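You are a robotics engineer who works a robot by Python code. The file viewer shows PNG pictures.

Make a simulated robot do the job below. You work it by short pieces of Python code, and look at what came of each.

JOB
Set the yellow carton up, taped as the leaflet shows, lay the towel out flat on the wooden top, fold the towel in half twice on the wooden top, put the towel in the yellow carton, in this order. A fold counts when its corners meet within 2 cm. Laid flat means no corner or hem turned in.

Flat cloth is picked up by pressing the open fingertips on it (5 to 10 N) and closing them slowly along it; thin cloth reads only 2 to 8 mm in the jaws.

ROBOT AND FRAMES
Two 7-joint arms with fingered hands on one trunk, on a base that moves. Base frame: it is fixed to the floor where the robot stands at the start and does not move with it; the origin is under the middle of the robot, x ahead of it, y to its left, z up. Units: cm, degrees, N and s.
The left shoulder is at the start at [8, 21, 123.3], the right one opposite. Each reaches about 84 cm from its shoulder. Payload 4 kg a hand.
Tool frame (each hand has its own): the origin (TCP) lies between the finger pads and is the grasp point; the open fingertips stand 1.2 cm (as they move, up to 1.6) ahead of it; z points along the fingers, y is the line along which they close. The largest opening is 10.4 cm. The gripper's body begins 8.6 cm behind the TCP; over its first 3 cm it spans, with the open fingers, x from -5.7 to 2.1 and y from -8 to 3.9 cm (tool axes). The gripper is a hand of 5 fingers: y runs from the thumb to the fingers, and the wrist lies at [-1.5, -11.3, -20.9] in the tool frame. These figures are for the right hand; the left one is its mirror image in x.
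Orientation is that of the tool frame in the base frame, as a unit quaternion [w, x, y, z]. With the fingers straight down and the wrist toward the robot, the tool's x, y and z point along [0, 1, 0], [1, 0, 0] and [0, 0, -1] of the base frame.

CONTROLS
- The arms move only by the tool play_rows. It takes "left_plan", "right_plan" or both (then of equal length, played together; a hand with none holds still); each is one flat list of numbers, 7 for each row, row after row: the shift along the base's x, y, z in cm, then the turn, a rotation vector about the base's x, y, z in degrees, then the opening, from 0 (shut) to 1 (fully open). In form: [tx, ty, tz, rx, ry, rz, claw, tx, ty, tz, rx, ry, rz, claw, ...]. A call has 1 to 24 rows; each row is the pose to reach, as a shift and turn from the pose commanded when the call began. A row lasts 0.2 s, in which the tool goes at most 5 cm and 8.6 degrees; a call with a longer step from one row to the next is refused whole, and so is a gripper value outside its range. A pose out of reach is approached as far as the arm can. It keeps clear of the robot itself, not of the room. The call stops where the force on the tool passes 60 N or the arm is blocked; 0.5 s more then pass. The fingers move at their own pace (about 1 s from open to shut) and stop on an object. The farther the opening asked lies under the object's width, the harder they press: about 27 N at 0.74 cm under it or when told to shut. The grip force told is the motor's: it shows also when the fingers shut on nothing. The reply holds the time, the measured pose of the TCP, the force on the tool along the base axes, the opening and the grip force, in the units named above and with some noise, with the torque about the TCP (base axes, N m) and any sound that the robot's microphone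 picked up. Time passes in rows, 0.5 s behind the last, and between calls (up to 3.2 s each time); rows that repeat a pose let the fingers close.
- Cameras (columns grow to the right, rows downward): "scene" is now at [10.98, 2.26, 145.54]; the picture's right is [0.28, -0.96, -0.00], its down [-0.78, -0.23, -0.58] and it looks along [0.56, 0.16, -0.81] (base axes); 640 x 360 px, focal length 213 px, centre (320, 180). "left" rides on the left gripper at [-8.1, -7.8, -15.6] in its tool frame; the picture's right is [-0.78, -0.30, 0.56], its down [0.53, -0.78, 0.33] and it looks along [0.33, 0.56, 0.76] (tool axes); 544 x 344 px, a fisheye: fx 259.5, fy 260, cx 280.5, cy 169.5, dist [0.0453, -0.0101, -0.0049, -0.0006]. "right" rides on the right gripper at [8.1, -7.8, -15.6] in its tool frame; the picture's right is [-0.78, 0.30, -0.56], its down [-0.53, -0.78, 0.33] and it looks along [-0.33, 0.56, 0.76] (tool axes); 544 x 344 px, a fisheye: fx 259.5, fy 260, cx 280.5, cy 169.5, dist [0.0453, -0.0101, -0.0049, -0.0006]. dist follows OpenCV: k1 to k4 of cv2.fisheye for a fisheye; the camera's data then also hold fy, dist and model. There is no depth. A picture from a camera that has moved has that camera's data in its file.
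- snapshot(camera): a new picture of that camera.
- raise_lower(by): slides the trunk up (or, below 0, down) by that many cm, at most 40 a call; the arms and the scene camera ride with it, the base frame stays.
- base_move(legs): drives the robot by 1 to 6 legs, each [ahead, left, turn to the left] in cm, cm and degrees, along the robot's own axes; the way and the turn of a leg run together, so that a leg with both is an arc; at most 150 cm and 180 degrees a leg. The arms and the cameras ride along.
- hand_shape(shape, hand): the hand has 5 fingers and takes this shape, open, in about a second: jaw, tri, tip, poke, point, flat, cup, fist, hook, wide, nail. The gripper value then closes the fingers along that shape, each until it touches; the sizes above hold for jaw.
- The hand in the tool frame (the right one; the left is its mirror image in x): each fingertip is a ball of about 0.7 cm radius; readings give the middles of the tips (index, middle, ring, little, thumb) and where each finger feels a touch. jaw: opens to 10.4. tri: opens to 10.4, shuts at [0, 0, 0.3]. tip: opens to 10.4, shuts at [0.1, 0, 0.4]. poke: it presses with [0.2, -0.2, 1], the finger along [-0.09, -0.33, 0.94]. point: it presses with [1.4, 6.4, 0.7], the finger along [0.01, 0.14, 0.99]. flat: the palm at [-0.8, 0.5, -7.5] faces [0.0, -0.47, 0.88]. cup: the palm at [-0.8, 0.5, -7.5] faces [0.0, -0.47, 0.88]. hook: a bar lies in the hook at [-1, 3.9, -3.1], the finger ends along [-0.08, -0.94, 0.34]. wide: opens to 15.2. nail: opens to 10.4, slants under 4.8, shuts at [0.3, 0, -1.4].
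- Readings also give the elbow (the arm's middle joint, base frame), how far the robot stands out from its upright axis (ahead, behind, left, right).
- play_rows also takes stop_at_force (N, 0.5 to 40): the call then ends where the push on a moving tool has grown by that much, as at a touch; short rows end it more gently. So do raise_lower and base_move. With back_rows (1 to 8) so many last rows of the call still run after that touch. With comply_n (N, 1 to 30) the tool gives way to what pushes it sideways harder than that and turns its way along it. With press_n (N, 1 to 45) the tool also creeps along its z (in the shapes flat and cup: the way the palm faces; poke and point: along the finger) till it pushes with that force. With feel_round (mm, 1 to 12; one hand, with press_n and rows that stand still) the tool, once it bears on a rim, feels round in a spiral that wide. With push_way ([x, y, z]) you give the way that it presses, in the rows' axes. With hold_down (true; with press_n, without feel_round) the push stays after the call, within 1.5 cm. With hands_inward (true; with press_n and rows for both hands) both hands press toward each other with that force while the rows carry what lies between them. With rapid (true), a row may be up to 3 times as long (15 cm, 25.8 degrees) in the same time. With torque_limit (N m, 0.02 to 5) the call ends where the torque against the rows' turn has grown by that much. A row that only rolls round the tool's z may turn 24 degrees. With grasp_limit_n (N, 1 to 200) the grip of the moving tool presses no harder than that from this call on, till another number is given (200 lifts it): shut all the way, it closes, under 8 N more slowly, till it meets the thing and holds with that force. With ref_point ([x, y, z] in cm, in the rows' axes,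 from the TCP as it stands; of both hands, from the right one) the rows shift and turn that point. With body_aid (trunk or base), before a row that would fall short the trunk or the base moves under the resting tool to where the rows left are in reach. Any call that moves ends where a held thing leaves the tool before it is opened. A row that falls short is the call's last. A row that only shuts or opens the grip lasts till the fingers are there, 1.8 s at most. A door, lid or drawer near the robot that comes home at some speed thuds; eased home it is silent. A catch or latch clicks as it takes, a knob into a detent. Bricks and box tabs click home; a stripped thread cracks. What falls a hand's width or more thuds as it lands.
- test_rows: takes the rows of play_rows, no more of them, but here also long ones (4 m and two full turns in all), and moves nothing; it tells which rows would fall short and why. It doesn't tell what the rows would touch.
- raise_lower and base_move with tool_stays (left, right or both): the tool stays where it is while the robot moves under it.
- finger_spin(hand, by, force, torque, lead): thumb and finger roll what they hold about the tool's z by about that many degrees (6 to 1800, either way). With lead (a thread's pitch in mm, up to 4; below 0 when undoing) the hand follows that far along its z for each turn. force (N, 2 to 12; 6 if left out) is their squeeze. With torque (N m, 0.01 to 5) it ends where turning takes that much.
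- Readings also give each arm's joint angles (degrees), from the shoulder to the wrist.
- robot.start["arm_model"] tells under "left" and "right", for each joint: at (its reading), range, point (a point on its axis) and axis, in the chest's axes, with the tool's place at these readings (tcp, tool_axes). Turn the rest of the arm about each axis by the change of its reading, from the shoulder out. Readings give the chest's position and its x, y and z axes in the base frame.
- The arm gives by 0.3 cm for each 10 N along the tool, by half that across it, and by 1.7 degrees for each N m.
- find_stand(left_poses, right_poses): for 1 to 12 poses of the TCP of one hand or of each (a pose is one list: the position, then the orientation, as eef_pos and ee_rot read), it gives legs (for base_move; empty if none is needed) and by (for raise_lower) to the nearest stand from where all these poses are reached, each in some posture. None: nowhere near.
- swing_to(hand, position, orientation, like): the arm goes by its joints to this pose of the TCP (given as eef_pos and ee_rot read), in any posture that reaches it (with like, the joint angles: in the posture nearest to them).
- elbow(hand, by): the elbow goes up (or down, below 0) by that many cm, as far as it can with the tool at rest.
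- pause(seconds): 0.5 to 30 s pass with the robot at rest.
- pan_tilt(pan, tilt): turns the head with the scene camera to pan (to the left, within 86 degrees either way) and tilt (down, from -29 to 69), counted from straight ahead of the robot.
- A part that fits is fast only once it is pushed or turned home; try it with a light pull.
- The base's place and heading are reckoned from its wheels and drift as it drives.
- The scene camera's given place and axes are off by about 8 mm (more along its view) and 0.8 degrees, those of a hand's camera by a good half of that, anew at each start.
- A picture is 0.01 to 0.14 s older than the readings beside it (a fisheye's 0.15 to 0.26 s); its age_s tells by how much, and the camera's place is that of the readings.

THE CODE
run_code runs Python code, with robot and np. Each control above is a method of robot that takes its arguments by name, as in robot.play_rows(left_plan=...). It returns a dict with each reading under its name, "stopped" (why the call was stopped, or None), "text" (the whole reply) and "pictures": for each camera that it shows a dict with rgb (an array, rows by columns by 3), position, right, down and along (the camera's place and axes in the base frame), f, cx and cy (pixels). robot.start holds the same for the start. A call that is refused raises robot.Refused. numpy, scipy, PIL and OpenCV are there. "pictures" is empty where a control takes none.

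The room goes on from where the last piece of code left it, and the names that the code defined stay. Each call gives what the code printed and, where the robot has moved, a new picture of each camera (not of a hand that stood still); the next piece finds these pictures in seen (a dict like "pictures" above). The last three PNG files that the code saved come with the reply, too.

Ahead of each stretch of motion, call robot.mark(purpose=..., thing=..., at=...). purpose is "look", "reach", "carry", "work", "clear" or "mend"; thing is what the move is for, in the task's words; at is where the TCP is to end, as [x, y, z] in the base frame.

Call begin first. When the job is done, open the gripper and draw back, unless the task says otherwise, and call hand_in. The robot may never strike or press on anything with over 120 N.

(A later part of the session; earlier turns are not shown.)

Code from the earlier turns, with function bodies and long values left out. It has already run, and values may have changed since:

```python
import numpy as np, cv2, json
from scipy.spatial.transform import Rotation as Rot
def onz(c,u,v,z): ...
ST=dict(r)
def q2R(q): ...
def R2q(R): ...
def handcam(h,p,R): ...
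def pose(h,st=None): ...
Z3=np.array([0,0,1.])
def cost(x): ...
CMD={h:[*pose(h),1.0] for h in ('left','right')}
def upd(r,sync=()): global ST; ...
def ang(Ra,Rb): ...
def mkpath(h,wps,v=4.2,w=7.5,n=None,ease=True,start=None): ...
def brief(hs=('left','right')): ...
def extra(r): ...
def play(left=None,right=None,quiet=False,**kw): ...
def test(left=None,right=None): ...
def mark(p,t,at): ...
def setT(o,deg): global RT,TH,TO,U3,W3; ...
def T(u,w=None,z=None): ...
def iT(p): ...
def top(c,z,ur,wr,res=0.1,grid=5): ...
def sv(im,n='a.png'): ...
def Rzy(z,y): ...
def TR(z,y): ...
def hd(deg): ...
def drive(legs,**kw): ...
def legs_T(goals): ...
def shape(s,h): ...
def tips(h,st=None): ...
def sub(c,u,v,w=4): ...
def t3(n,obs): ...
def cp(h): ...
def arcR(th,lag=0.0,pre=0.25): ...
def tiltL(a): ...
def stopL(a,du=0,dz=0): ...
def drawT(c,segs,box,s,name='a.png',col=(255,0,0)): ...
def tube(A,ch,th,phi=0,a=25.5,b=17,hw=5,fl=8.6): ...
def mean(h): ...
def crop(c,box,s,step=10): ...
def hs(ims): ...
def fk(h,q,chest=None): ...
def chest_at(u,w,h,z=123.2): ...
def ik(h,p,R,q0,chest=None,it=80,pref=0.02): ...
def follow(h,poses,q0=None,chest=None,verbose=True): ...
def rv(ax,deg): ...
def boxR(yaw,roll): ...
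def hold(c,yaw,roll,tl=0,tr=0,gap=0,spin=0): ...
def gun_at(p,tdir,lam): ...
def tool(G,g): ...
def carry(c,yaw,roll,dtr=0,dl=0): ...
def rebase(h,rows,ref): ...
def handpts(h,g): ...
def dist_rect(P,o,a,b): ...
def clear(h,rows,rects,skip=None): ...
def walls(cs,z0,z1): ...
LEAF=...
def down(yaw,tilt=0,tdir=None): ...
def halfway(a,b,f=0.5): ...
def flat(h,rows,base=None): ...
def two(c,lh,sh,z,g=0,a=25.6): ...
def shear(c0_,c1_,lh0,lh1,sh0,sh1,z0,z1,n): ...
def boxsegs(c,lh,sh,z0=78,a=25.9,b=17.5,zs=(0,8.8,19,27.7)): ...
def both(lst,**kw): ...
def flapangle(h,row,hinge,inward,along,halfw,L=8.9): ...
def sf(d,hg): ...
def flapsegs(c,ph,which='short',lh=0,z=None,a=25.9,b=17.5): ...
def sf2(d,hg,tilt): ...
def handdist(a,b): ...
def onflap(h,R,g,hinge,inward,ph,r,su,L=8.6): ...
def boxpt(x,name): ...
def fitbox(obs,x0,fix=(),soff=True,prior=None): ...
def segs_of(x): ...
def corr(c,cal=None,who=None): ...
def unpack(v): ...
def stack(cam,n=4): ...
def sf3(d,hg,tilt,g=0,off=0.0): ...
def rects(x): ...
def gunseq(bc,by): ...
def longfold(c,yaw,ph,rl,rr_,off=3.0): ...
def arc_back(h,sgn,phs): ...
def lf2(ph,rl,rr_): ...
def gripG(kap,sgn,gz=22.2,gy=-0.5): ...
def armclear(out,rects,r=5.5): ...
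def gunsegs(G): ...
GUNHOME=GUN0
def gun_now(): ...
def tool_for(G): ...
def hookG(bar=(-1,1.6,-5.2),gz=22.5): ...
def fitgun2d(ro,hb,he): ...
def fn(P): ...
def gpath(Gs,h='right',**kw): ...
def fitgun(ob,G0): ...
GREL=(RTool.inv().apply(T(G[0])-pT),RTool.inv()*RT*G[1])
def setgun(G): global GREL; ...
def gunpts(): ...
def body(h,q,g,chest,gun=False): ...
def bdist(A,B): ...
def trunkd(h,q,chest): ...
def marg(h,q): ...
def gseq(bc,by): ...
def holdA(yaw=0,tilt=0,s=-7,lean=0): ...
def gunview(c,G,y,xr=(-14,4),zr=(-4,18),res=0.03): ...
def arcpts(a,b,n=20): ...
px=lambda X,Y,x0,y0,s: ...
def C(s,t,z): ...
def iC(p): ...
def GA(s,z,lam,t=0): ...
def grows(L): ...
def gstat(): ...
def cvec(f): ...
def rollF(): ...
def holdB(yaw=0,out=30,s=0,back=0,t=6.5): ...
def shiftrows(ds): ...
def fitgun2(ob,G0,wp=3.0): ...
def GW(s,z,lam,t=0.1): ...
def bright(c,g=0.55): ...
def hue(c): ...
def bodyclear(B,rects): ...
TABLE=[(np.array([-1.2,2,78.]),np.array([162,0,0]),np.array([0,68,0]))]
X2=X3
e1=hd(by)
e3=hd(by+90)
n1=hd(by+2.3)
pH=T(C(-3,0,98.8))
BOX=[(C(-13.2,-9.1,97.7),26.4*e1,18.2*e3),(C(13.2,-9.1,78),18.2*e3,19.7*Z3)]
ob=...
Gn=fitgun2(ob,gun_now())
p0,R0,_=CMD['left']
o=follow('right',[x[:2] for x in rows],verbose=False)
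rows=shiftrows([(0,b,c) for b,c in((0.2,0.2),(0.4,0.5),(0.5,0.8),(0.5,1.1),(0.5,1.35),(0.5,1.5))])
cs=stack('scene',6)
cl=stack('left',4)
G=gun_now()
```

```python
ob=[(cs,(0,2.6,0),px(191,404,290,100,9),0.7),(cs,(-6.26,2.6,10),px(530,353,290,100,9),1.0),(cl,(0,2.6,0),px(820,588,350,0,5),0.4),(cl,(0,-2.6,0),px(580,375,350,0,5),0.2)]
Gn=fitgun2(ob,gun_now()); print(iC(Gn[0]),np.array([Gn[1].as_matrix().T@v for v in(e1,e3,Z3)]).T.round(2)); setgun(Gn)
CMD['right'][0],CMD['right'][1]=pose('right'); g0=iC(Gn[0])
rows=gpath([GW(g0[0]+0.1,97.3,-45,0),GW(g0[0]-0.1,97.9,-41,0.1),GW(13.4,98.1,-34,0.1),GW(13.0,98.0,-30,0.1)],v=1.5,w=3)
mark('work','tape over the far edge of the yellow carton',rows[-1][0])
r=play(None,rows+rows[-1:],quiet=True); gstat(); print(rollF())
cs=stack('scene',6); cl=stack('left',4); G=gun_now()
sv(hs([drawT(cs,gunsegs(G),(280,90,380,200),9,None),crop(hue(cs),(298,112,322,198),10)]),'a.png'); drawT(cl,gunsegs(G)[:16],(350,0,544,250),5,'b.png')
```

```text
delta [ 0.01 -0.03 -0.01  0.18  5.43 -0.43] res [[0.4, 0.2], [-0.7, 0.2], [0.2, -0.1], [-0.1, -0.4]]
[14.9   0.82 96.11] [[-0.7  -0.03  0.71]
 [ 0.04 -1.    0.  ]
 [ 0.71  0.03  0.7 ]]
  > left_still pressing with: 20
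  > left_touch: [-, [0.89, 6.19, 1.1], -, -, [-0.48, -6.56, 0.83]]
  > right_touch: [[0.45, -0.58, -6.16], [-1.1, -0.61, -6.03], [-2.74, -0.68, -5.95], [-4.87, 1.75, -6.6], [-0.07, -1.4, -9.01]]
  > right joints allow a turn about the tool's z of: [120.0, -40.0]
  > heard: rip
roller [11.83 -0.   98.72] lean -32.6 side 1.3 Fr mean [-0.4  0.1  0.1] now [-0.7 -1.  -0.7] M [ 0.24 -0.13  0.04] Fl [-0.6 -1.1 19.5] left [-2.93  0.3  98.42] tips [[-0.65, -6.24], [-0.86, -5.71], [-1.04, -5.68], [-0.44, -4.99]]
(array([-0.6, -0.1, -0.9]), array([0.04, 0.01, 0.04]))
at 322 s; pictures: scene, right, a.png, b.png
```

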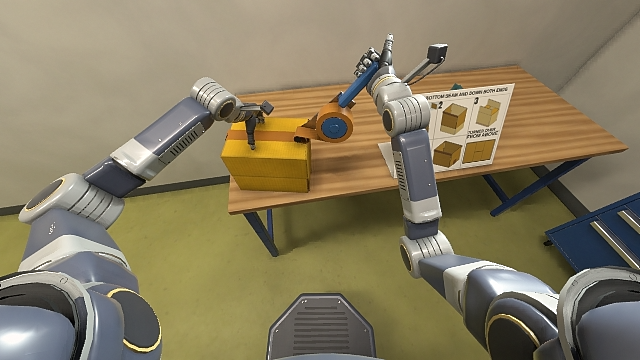

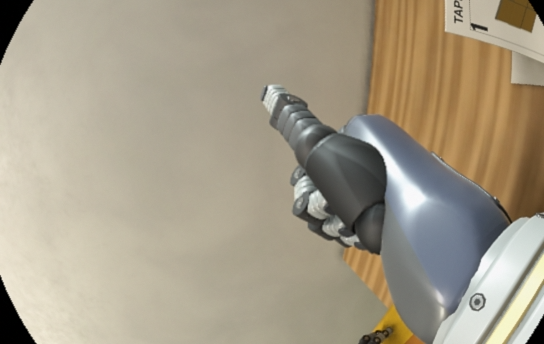

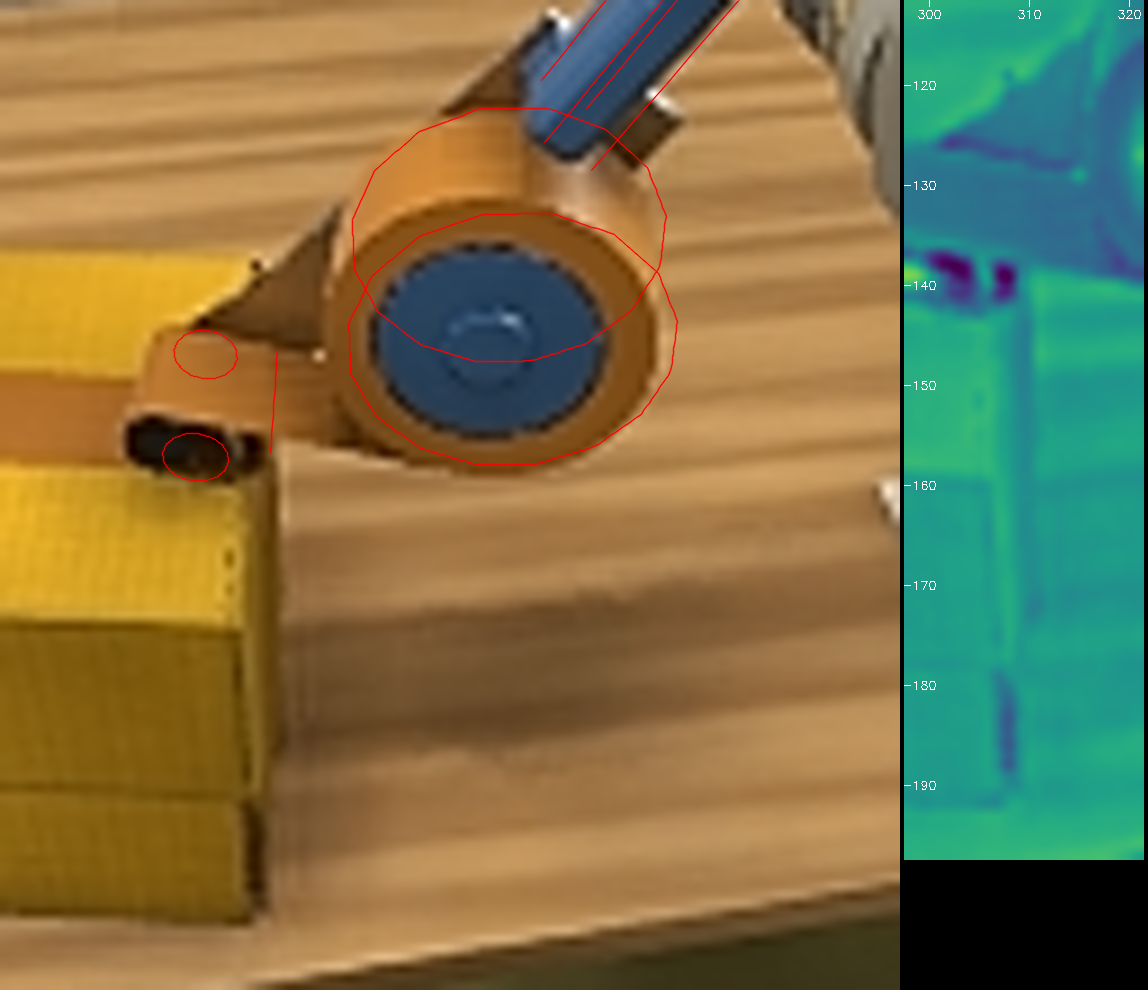

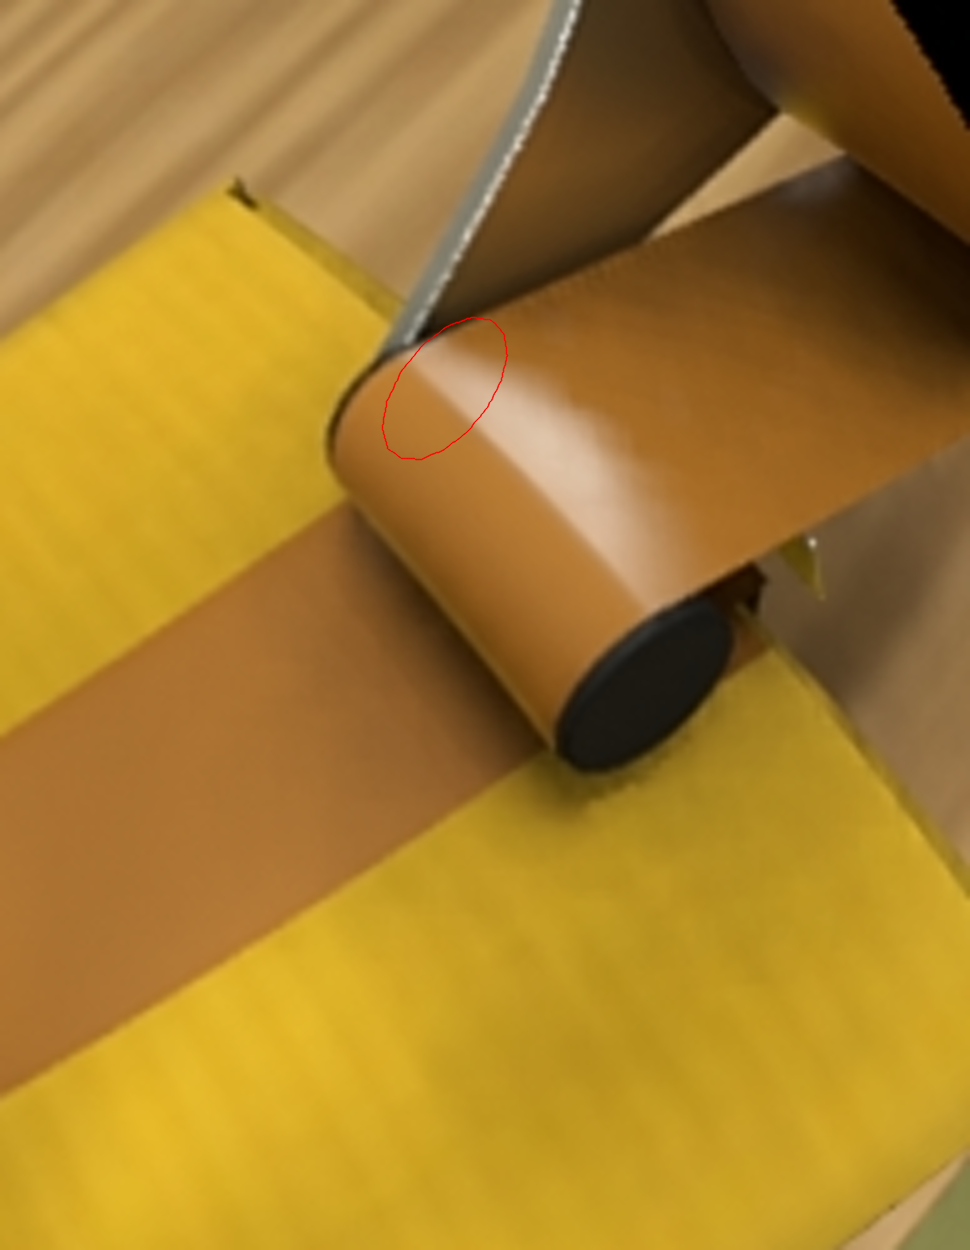

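```python
ob=[(cs,(0,2.6,0),px(158,440,280,90,9),0.7),(cs,(-6.26,2.6,10),px(489,340,280,90,9),1.0),(cl,(0,2.6,0),px(645,684,350,0,5),0.4),(cl,(0,-2.6,0),px(390,415,350,0,5),0.2)]
Gn=fitgun2(ob,gun_now()); print(iC(Gn[0]),np.array([Gn[1].as_matrix().T@v for v in(e1,e3,Z3)]).T.round(2)); setgun(Gn)
CMD['right'][0],CMD['right'][1]=pose('right')
r=play(None,gpath([GA(11.9,99.0,-24,0.2),GA(12.1,98.7,-20,0.2)],v=1.5,w=4),quiet=True); gstat(); print(rollF())
CMD['right'][0],CMD['right'][1]=pose('right')
rows=shiftrows([(a,0,-0.1) for a in(0,0,0,-0.4,-0.9,-1.4,-1.9,-2.2,-2.2)])
mark('work','tape over the far edge of the yellow carton',rows[-1][0])
r=play(None,rows,press_n=6,push_way=[0,0,-1],quiet=True); gstat(); print(rollF())
rows=gpath([GA(10,101,-20,0),GA(11,105,-22,-1),GA(15,108,-18,-3)],v=3.5,w=6)
mark('clear','tape gun',rows[-1][0])
r=play(None,rows); gstat()
cs=stack('scene',10); cl=stack('left',4); G=gun_now()
sv(hs([drawT(cs,gunsegs(G),(270,60,380,200),7,None),crop(bright(cs),(298,112,322,198),11),crop(hue(cs),(298,112,322,198),11)]),'a.png'); drawT(cl,gunsegs(G)[:16],(350,0,544,250),5,'b.png')
```

```text
delta [ 0.06 -0.05 -0.22  0.59 -3.17 -2.57] res [[-0.0, -0.1], [-0.8, 0.5], [0.6, -0.3], [-0.4, -0.5]]
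[10.68 -0.03 99.49] [[-0.81  0.02  0.58]
 [ 0.   -1.    0.04]
 [ 0.58  0.03  0.81]]
  > left_still pressing with: 20
  > left_touch: [-, [0.95, 6.15, 1.1], -, -, [-0.45, -6.33, 0.86]]
  > right_touch: [[0.41, -0.55, -6.29], [-1.13, -0.62, -6.05], [-2.73, -0.71, -5.88], [-4.83, 1.68, -6.62], [-0.2, -1.38, -9.07]]
  > right joints allow a turn about the tool's z of: [140.0, -340.0]
roller [11.91  0.18 98.65] lean -20.0 side 0.1 Fr mean [-0.4  0.1  0.1] now [ 0.4 -0.1  0. ] M [ 0.19  0.06 -0.02] Fl [-0.6 -1.1 19.5] left [-2.94  0.31 98.42] tips [[-0.65, -6.24], [-0.86, -5.71], [-1.04, -5.68], [-0.57, -5.03]]
(array([-0.1,  0.1,  0.2]), array([ 0.02,  0.03, -0.02]))
  > left_still pressing with: 20
  > left_touch: [-, [0.84, 6.17, 1.06], -, -, [-0.38, -6.41, 0.78]]
  > right_touch: [[0.5, -0.57, -6.25], [-1.1, -0.6, -6.07], [-2.71, -0.78, -5.9], [-4.78, 1.57, -6.55], [0.04, -1.41, -9.05]]
  > right joints allow a turn about the tool's z of: [180.0, -50.0]
  > heard: rip
roller [ 9.47 -0.02 98.04] lean -20.3 side 0.4 Fr mean [-0.4  0.1  0.1] now [ 1.4 -0.7  5.2] M [-0.05  0.41  0.03] Fl [-0.6 -1.1 19.5] left [-3.01  0.15 98.32] tips [[-0.59, -6.38], [-0.86, -5.71], [-1.04, -5.68], [-0.57, -5.03]]
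(array([0.2, 0.1, 5.4]), array([-0.22,  0.39,  0.03]))
  > left_still pressing with: 20
  > left_touch: [-, [0.9, 6.27, 1.16], -, -, [-0.28, -6.43, 0.76]]
  > right_touch: [[0.47, -0.55, -6.27], [-1.08, -0.61, -6.09], [-2.76, -0.72, -5.86], [-4.8, 1.63, -6.57], [-0.05, -1.44, -9.05]]
  > right joints allow a turn about the tool's z of: [100.0, -360.0]
  > heard: snap
right p [ 89.51   6.13 135.21] err [ 0.12  0.02 -0.17] rerr 0.8 F [-0.8, 0.3, -4.5] w 0.34 gf 26.8 q [1.2, 58.7, -19.4, 102.8, 3.6, -72.3, 119.5]
roller [ 15.39  -2.74 107.72] lean -17.4 side -0.4 Fr mean [-0.4  0.1  0.1] now [-0.9 -0.1 -0.5] M [0.23 0.08 0.  ] Fl [-0.6 -1.1 19.5] left [-3.    0.17 98.32] tips [[-0.59, -6.38], [-0.86, -5.71], [-0.81, -5.64], [-0.51, -5.15]]
at 332 s; pictures: scene, right, a.png, b.png
```

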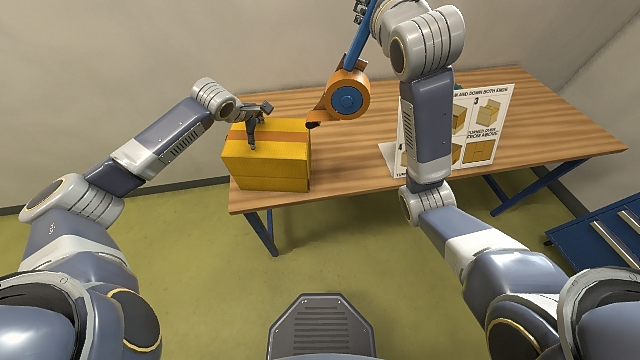

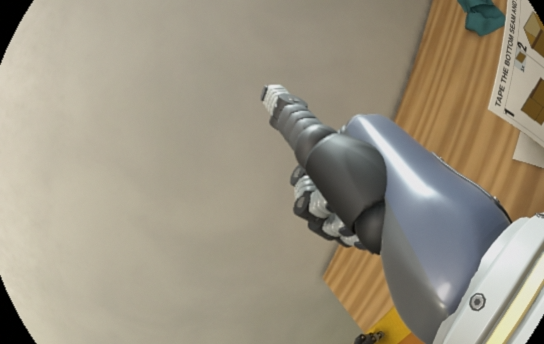

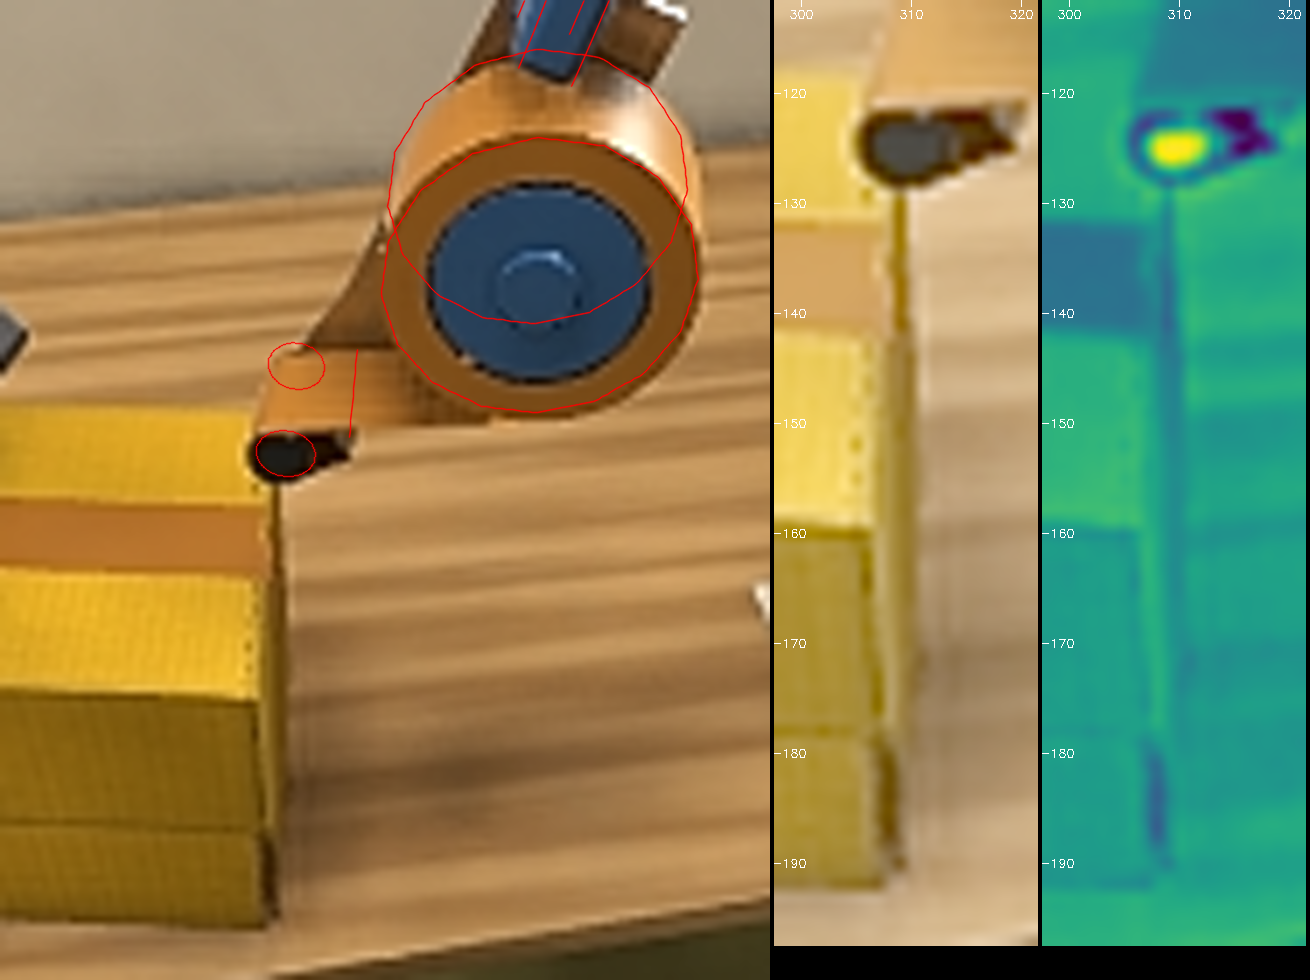

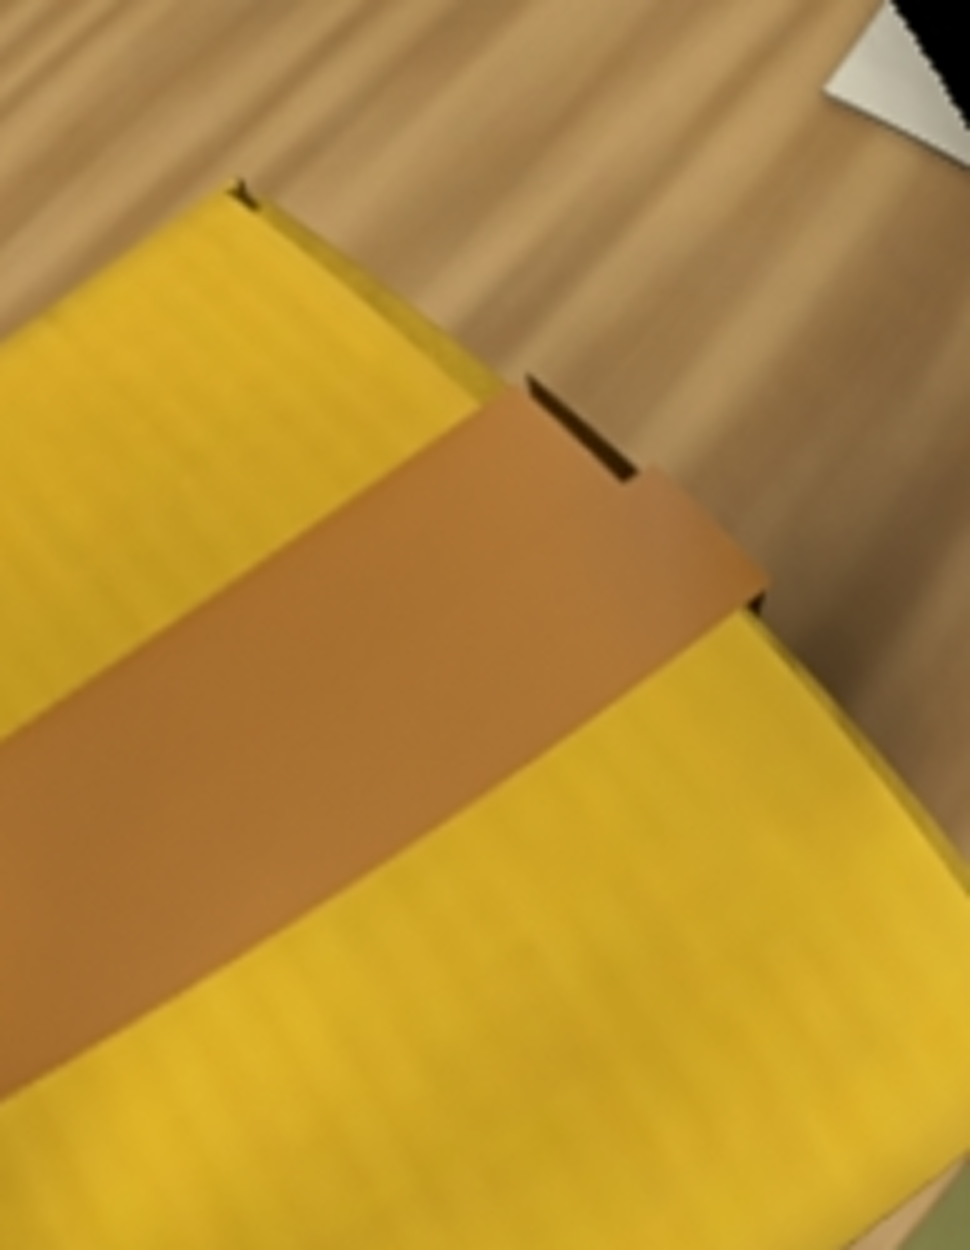

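```python
ob=[(cs,(0,2.6,0),px(281,455,270,60,7),0.7),(cs,(-6.26,2.6,10),px(539,281,270,60,7),1.0)]
Gn=fitgun2(ob,gun_now()); setgun(Gn); print(GREL[0],GREL[1].as_matrix().round(2))
CMD['right'][0],CMD['right'][1]=pose('right')
def flatG(u,w,z,h): return np.array([u,w,z],float),Rot.from_matrix(np.stack([hd(h),Z3,np.cross(hd(h),Z3)],1))
print(GUNHOME[1].as_matrix().round(2),flatG(0,0,0,24.6)[1].as_matrix().round(2))
qn=np.array(ST['right_joint angles'],float)
def jpath(h,qa,qb,n,g=0,lift=0):
    f=np.linspace(0,1,n+1)[1:]; f=f*f*(3-2*f)*0.5+f*0.5
    return [(fk(h,qa+(qb-qa)*x)[0]+[0,0,lift*np.sin(np.pi*x)],fk(h,qa+(qb-qa)*x)[1],g) for x in f],[qa+(qb-qa)*x for x in f]
lb=body('left',np.array(ST['left_joint angles']),1,None)
for hh,u0,w0 in((0,51,18.5),(15,48,20),(25,45,20.5)):
    Ge=flatG(u0,w0,86,hh); p,R=tool_for(Ge)
    for q0 in([50,70,-60,80,120,-70,60],[30,75,-65,80,100,-80,-80],[20,60,-50,90,60,-70,-40]):
        q,ep,er,pt=ik('right',p,R,q0,it=150)
        rows,qs=jpath('right',qn,q,20)
        print(hh,'err %.1f'%ep,q.round(0),'rot',round(sum(ang(a[1],b[1]) for a,b in zip(rows,rows[1:]))),'leaf',min(bodyclear(body('right',x,0,None,True),LEAF) for x in qs),'box',min(bodyclear(body('right',x,0,None,True),BOX) for x in qs),'left',min(bdist(body('right',x,0,None,True),lb) for x in qs).round(1),'tcp',iT(p).round(0))
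```

```text
delta [-0.02 -0.01  0.04 -0.33 -0.9   5.27] res [[0.2, -0.0], [-0.2, 0.1]]
[-28.55  -1.5    0.03] [[ 0.08 -0.14  0.99]
 [-0.7  -0.71 -0.04]
 [ 0.71 -0.69 -0.15]]
[[ 0.91  0.    0.42]
 [ 0.42  0.   -0.91]
 [ 0.    1.    0.  ]] [[ 0.91  0.    0.42]
 [ 0.42  0.   -0.91]
 [ 0.    1.    0.  ]]
0 err 0.0 [  44.   64. -110.   94.   49.  -75.  -43.] rot 207 leaf -0.1 box 3.0 left 6.6 tcp [ 52. -10.  81.]
0 err 0.0 [  44.   62. -109.   94.   48.  -76.  -44.] rot 207 leaf 0.0 box 3.6 left 7.4 tcp [ 52. -10.  81.]
0 err 0.0 [ 49.  44. -94.  94.  32. -88. -59.] rot 212 leaf -1.0 box 8.2 left 11.3 tcp [ 52. -10.  81.]
15 err 0.0 [  50.   63. -107.   90.   50.  -71.  -69.] rot 220 leaf 3.4 box 5.9 left 10.1 tcp [56. -7. 81.]
15 err 0.0 [  51.   61. -106.   90.   49.  -71.  -70.] rot 220 leaf 3.4 box 6.2 left 10.6 tcp [56. -7. 81.]
15 err 0.0 [ 54.  46. -92.  90.  36. -82. -82.] rot 224 leaf -0.8 box 8.3 left 12.0 tcp [56. -7. 81.]
25 err 0.0 [  51.   62. -104.   86.   53.  -68.  -85.] rot 227 leaf 3.5 box 6.8 left 11.2 tcp [58. -4. 81.]
25 err 0.0 [  51.   61. -104.   86.   52.  -69.  -85.] rot 228 leaf 3.6 box 7.1 left 11.4 tcp [58. -4. 81.]
25 err 0.0 [ 53.  48. -90.  86.  40. -79. -96.] rot 232 leaf -0.1 box 8.3 left 12.1 tcp [58. -4. 81.]
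at 332 s; pictures: none, as the robot has not moved
```

```python
Ge=flatG(49.5,18.8,84,3); pE,RE=tool_for(Ge)
qE,ep,er,_=ik('right',pE,RE,[44,64,-110,94,49,-75,-43],it=150)
n=26; f=np.linspace(0,1,n+1)[1:]; wt=np.ones(n); wt[0]=.5; wt[-1]=.6; f=np.cumsum(wt)/wt.sum()
Rs=[fk('right',qn+(qE-qn)*x)[1] for x in f]; R0=CMD['right'][1]; d0=(R0*fk('right',qn)[1].inv()).as_rotvec(); Rs=[Rot.from_rotvec(d0*(1-x))*R for R,x in zip(Rs,f)]
from scipy.interpolate import CubicSpline
P0=iT(CMD['right'][0]); PE=iT(pE); print(P0,PE)
CMD['left'][0],CMD['left'][1]=pose('left'); pl0,Rl0,_=CMD['left']
Ll=mkpath('left',[(pl0+[0,0,3],Rl0,1.0),(T(10,10,104),down(45,10,-90),1.0)],v=2.5,w=5)
lq=follow('left',[Ll[-1][:2]],verbose=False)[0][0]; lb=body('left',lq,1,None)
best=None
for mid1,mid2 in(((42,-8,122),(46,-12,108)),((43,-10,120),(47,-13,104)),((44,-12,118),(47,-14,100)),((44,-6,124),(47,-10,110))):
    cs_=CubicSpline([0,0.4,0.72,1],[P0,mid1,mid2,PE],bc_type='natural')
    rows=[(T(cs_(x)),R,0) for x,R in zip(f,Rs)]
    o=follow('right',[x[:2] for x in rows],verbose=False); Bs=[body('right',x[0],0,None,True) for x in o]
    print(mid1,'err %.1f'%max(x[1] for x in o),'marg',round(min(marg('right',x[0]) for x in o)),'leaf',min(bodyclear(B,LEAF) for B in Bs),'box',min(bodyclear(B,BOX) for B in Bs),'table',[float(bodyclear(B,TABLE)) for B in Bs[-4:]],'left',min(bdist(B,lb) for B in Bs).round(1),'step',max(np.linalg.norm(a[0]-b[0]) for a,b in zip(rows,rows[1:])).round(1),round(max(ang(a[1],b[1]) for a,b in zip(rows,rows[1:])),1),o[-1][0].round(0))
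```

```text
[ 39.48  12.3  135.21] [52.21 -9.22 79.03]
(42, -8, 122) err 0.0 marg 15 leaf 3.9 box 8.7 table [14.4, 10.6, 6.7, 3.0] left 17.2 step 4.8 9.3 [  40.   69. -118.   91.   53.  -66.  -41.]
(43, -10, 120) err 0.0 marg 9 leaf 3.0 box 8.7 table [13.1, 9.9, 6.3, 3.0] left 17.3 step 4.0 9.3 [  40.   68. -117.   91.   53.  -66.  -41.]
(44, -12, 118) err 0.0 marg 4 leaf 2.8 box 8.7 table [11.9, 9.3, 5.8, 3.0] left 17.4 step 3.4 9.3 [  40.   68. -117.   91.   52.  -67.  -42.]
(44, -6, 124) err 0.0 marg 17 leaf 3.3 box 8.7 table [14.7, 10.6, 6.9, 3.0] left 17.3 step 5.1 9.3 [  40.   68. -117.   91.   52.  -66.  -42.]
at 332 s; pictures: none, as the robot has not moved
```

```python
Ge=flatG(49.5,18.5,87,3); pE,RE=tool_for(Ge); PE=iT(pE)
qE,ep,er,_=ik('right',pE,RE,[44,64,-110,94,49,-75,-43],it=150)
n=30; wt=np.ones(n); wt[0]=.5; wt[-1]=.5; f=np.cumsum(wt)/wt.sum()
Rs=[fk('right',qn+(qE-qn)*x)[1] for x in f]; Rs=[Rot.from_rotvec(d0*(1-x))*R for R,x in zip(Rs,f)]
cs_=CubicSpline([0,0.4,0.72,1],[P0,(36,-6,125),(40,-9,110),PE],bc_type='natural')
rows=[(T(cs_(x)),R,0) for x,R in zip(f,Rs)]
o=follow('right',[x[:2] for x in rows],verbose=False); Bs=[body('right',x[0],0,None,True) for x in o]
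lf=[float(bodyclear(B,LEAF)) for B in Bs]; bx=[float(bodyclear(B,BOX)) for B in Bs]; lh=min(bdist(B,lb) for B in Bs); st=max(np.linalg.norm(a[0]-b[0]) for a,b in zip(rows,rows[1:])); sa=max(ang(a[1],b[1]) for a,b in zip(rows,rows[1:]))
print(lf,bx,lh,st,sa,min(marg('right',x[0]) for x in o))
t=test(None,rows)
if min(lf)>5 and min(bx)>3 and lh>6 and st<4.95 and sa<8.5 and 'every row' in t['text']:
    mark('carry','tape gun, back to its place',pE)
    r=play(Ll,rows); print(mean('right'),ST['right_wrist_torque'],ST['right_fingertips'])
    cs=stack('scene',8); cl=stack('left',4); cr=stack('right',4); G=gun_now()
    drawT(cs,gunsegs(G),(260,100,460,300),6,'a.png'); drawT(cr,gunsegs(G)+segs_of(X2),(0,0,544,344),3,'b.png'); drawT(cl,gunsegs(G),(0,0,544,344),3,'c.png')
```

```text
[19.4, 18.7, 18.4, 18.7, 19.3, 18.7, 18.9, 19.7, 20.8, 21.9, 23.0, 23.9, 24.4, 24.7, 24.7, 24.5, 24.0, 23.2, 21.9, 20.2, 18.1, 15.5, 12.6, 9.7, 7.5, 7.4, 8.2, 9.3, 10.2, 10.6] [8.9, 9.9, 12.5, 15.8, 19.3, 22.9, 26.3, 29.5, 31.5, 31.1, 30.6, 30.1, 29.4, 28.6, 27.6, 26.5, 25.2, 23.7, 22.0, 20.0, 18.1, 16.4, 15.1, 14.0, 13.8, 11.6, 9.1, 8.6, 8.6, 8.8] 16.4915010506891 4.204445276436141 8.01811835943389 11.60628721125481
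every row is in reach
right fingertips at the last pose, as now bent (base frame): [[94.1, -18.8, 86.8], [94.9, -17.1, 86.8], [95.0, -15.4, 86.9], [95.1, -13.7, 86.5], [91.7, -22.2, 80.8]]
  > right_touch: [[0.42, -0.46, -6.21], [-1.1, -0.62, -6.09], [-2.7, -0.8, -5.92], [-4.25, -0.36, -5.23], -]
  > left joints allow a turn about the tool's z of: [160.0, -160.0]
  > right joints allow a turn about the tool's z of: [30.0, -150.0]
  > right_touch: [[0.42, -0.41, -6.14], [-1.05, -0.6, -6.14], [-2.68, -0.71, -5.89], [-4.78, 1.82, -6.53], -]
  > left joints allow a turn about the tool's z of: [160.0, -160.0]
  > right joints allow a turn about the tool's z of: [210.0, -160.0]
left p [ 59.96   8.78 102.78] err [-0.11 -0.15 -1.22] rerr 1.6 F [-0.5, 0.1, -0.4] w 10.11 gf 0.1 q [63.7, 72.5, -77.3, 100.6, 69.0, -62.2, -2.2]
right p [ 98.24 -17.56  82.01] err [-0.05 -0.   -0.02] rerr 2.0 F [0.2, -0.4, -4.6] w 0.36 gf 27.0 q [39.3, 73.4, -116.7, 95.8, 56.2, -69.8, -39.1]
[-0.32, 0.28, -3.98] [-0.72, -0.21, 0.0] [[0.81, -0.56, -6.54], [-0.98, -0.86, -5.71], [-2.61, -1.01, -5.62], [-4.35, -0.54, -4.96], [4.01, 5.26, -4.26]]
at 341 s; pictures: scene, right, left, a.png, b.png, c.png
```

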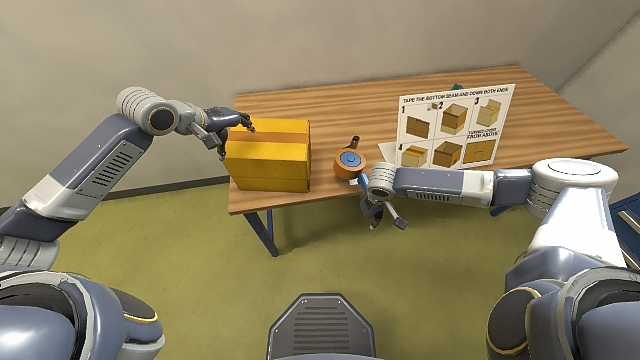

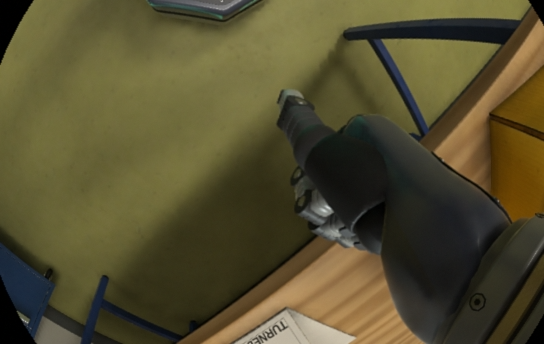

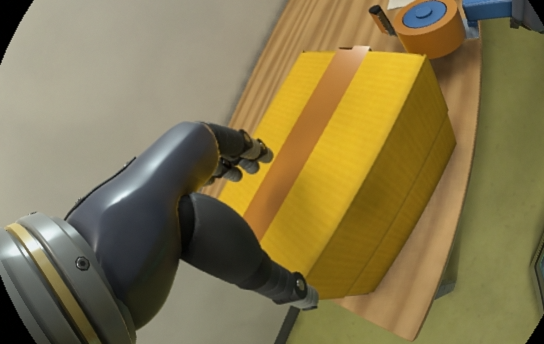

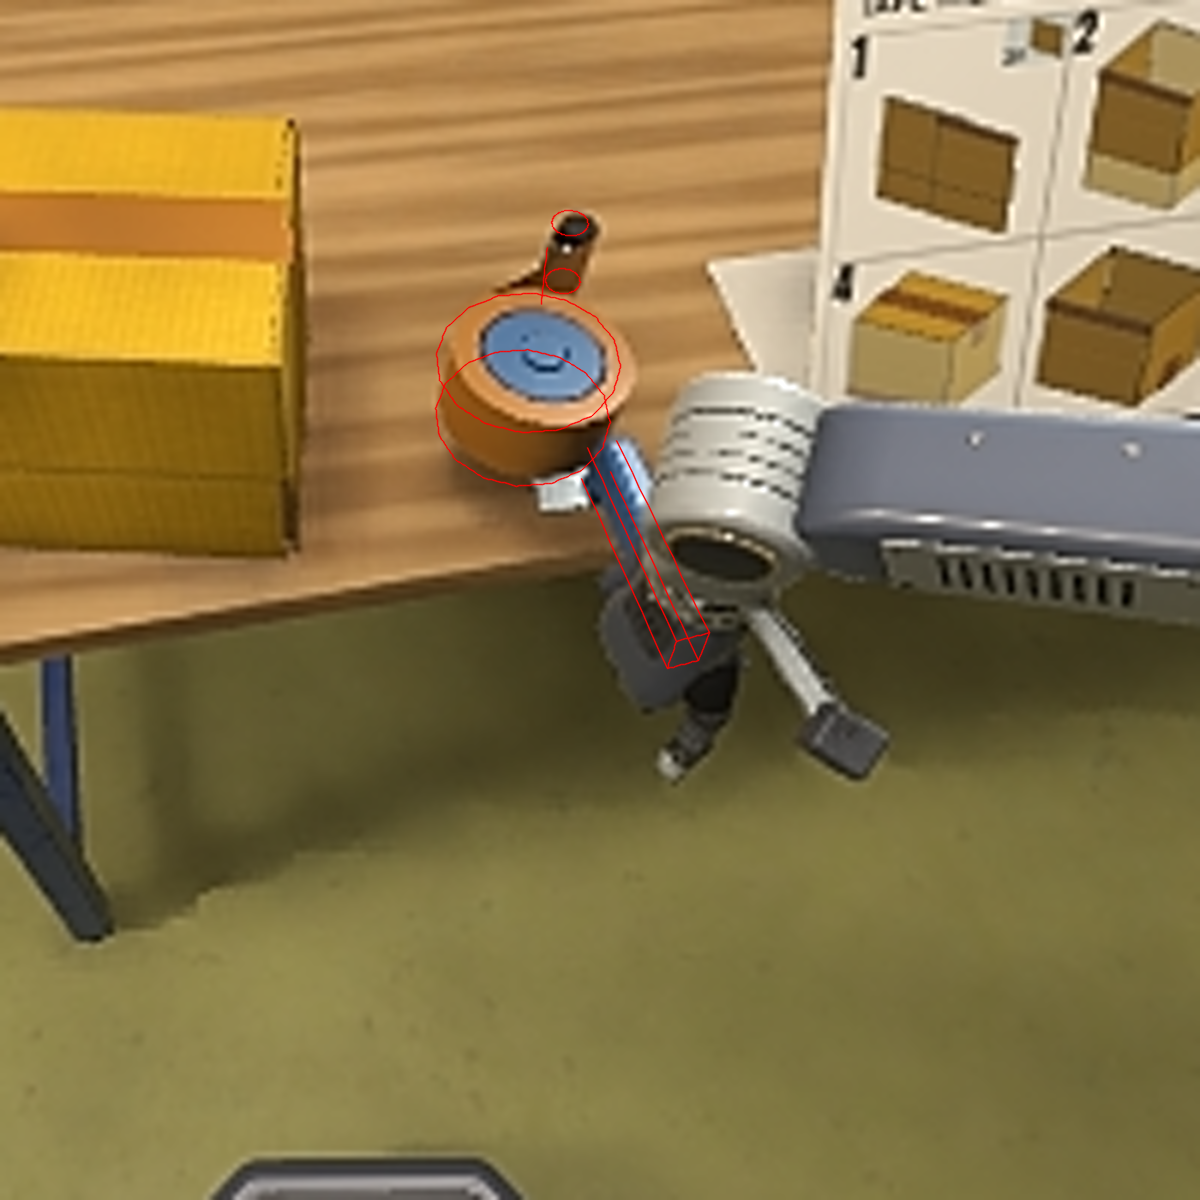

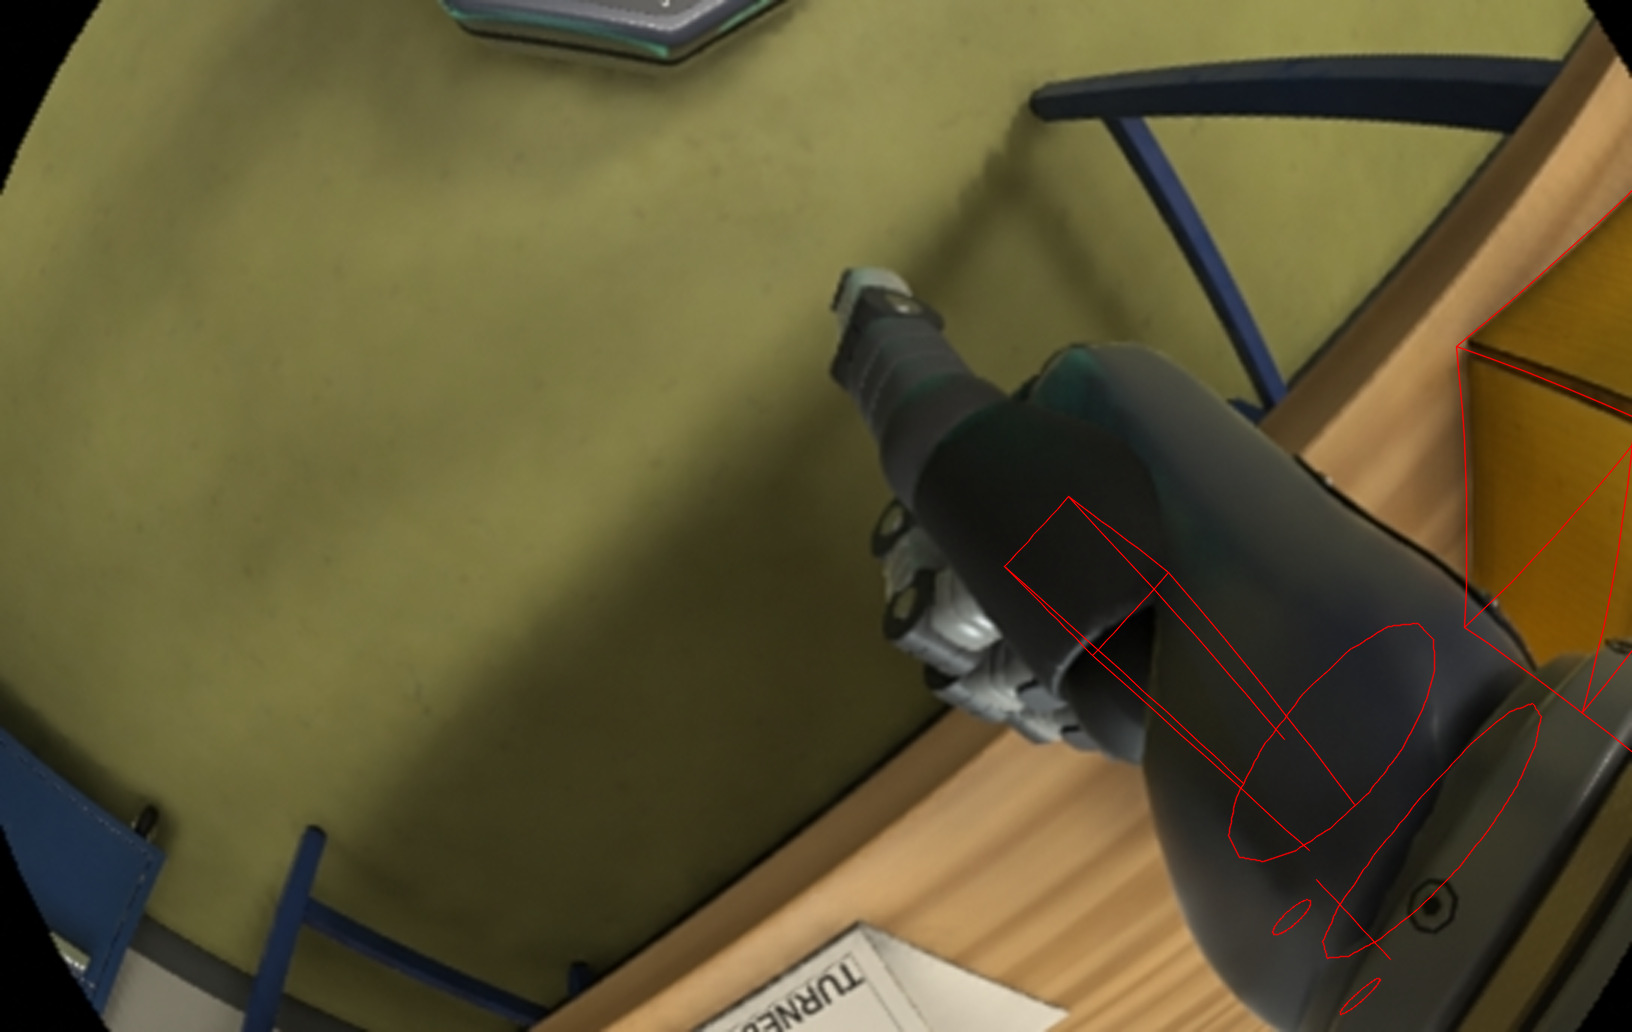

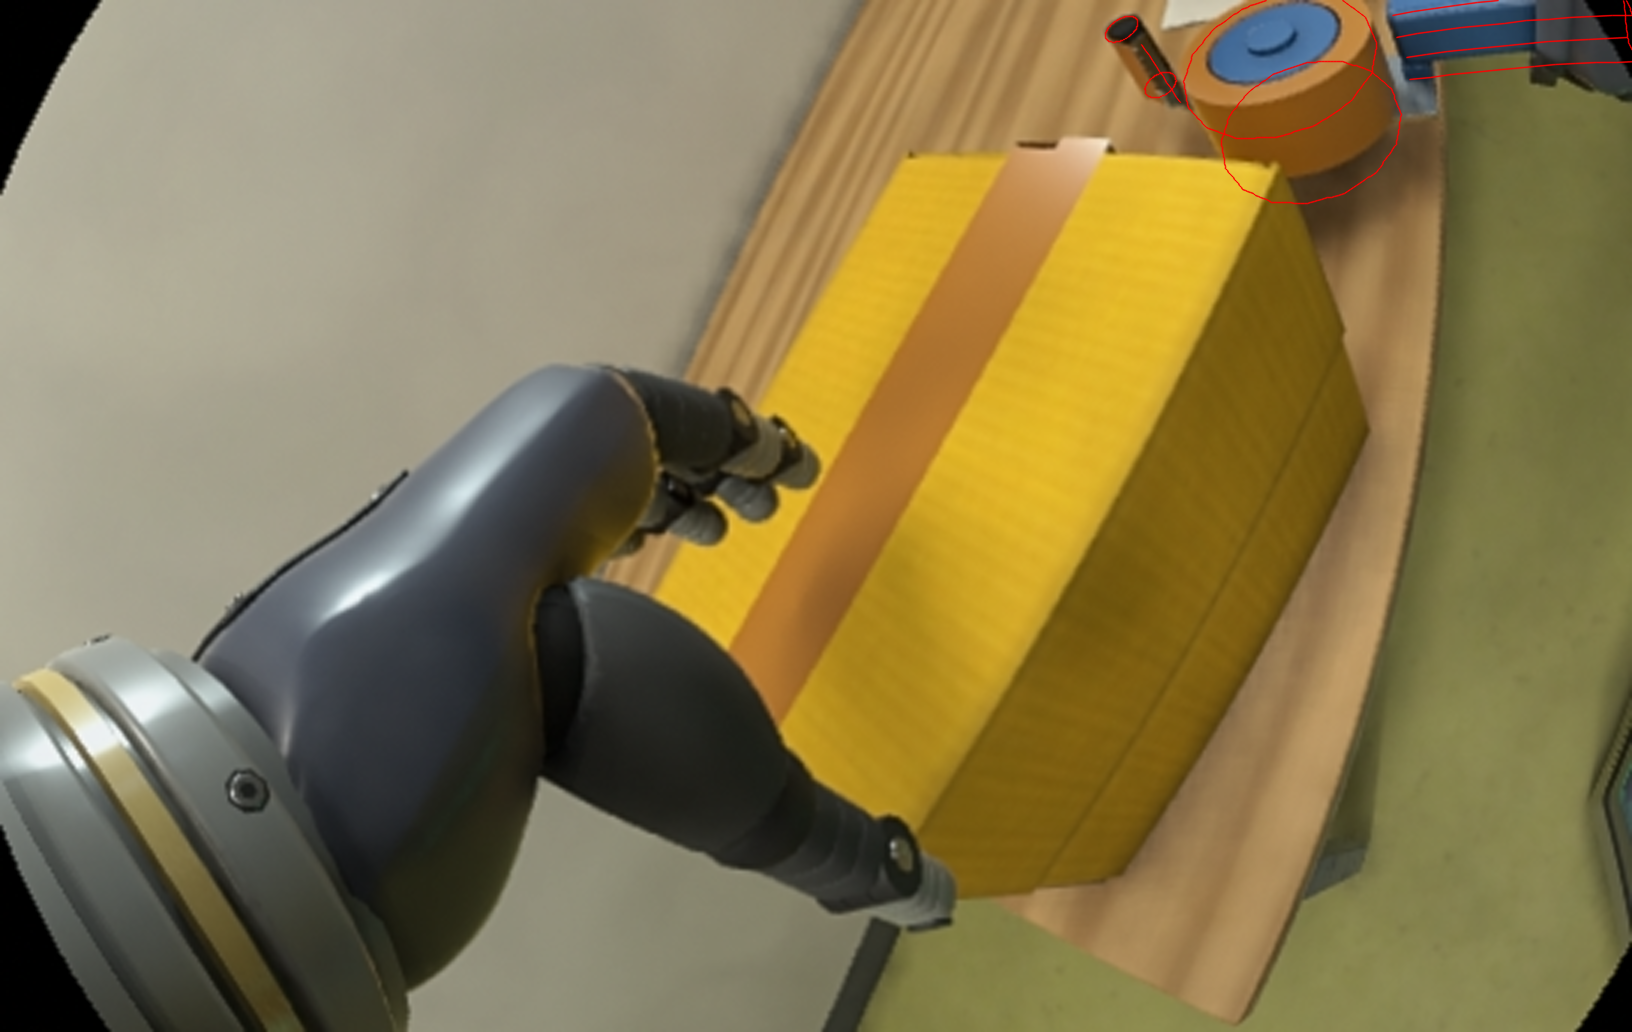

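```python
sv(hs([crop(cs,(325,125,380,190),14),crop(cl,(360,0,500,65),8)]),'a.png')
ob=[(cs,(0,2.6,0),px(576,228,260,100,6),1),(cs,(-6.26,2.6,10),px(543,355,260,100,6),1.0),(cl,(0,2.6,0),px(1125,28,0,0,3),0.7),(cl,(-6.26,2.6,10),px(1273,43,0,0,3),0.7),(cs,(-7.5,-2.7,17.8),px(540,511,260,100,6),0.7),(cl,(-7.5,-2.7,17.8),px(1437,116,0,0,3),0.5)]
Gn=fitgun2(ob,gun_now(),wp=2); print(Gn[0],Gn[1].as_matrix().T.round(2))
sv(hs([drawT(cs,gunsegs(Gn),(325,125,380,190),14,None),drawT(cl,gunsegs(Gn),(360,0,500,65),8,None)]),'b.png')
for uv in((1447,150),(1440,330),(1400,580)): print('edge',iT(onz(cl,*px(*uv,0,0,3),78)).round(1))
for uv in((100,625),(560,555)): print('edge',iT(onz(cs,*px(*uv,260,100,6),78)).round(1))
print('leaf base',iT(onz(cs,*px(707,261,260,100,6),78.2)).round(1),iT(onz(cr,*px(862,925,0,0,3),78.2)).round(1))
```

```text
delta [  0.25   0.03  -0.06   0.56   0.17 -11.47] res [[0.3, -0.2], [-0.4, -0.9], [0.2, 0.1], [-0.3, -0.1], [0.2, 0.3], [1.1, 0.7]]
[49.4  18.65 85.81] [[ 0.98  0.05 -0.17]
 [ 0.17  0.02  0.99]
 [ 0.06 -1.    0.01]]
edge [46.7  1.1 78. ]
edge [34.2  1.4 78. ]
edge [20.9  1.7 78. ]
edge [16.1  2.3 78. ]
edge [44.7  1.2 78. ]
leaf base [62.4 23.  78.2] [62.2  4.2 78.2]
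at 341 s; pictures: a.png, b.png
```

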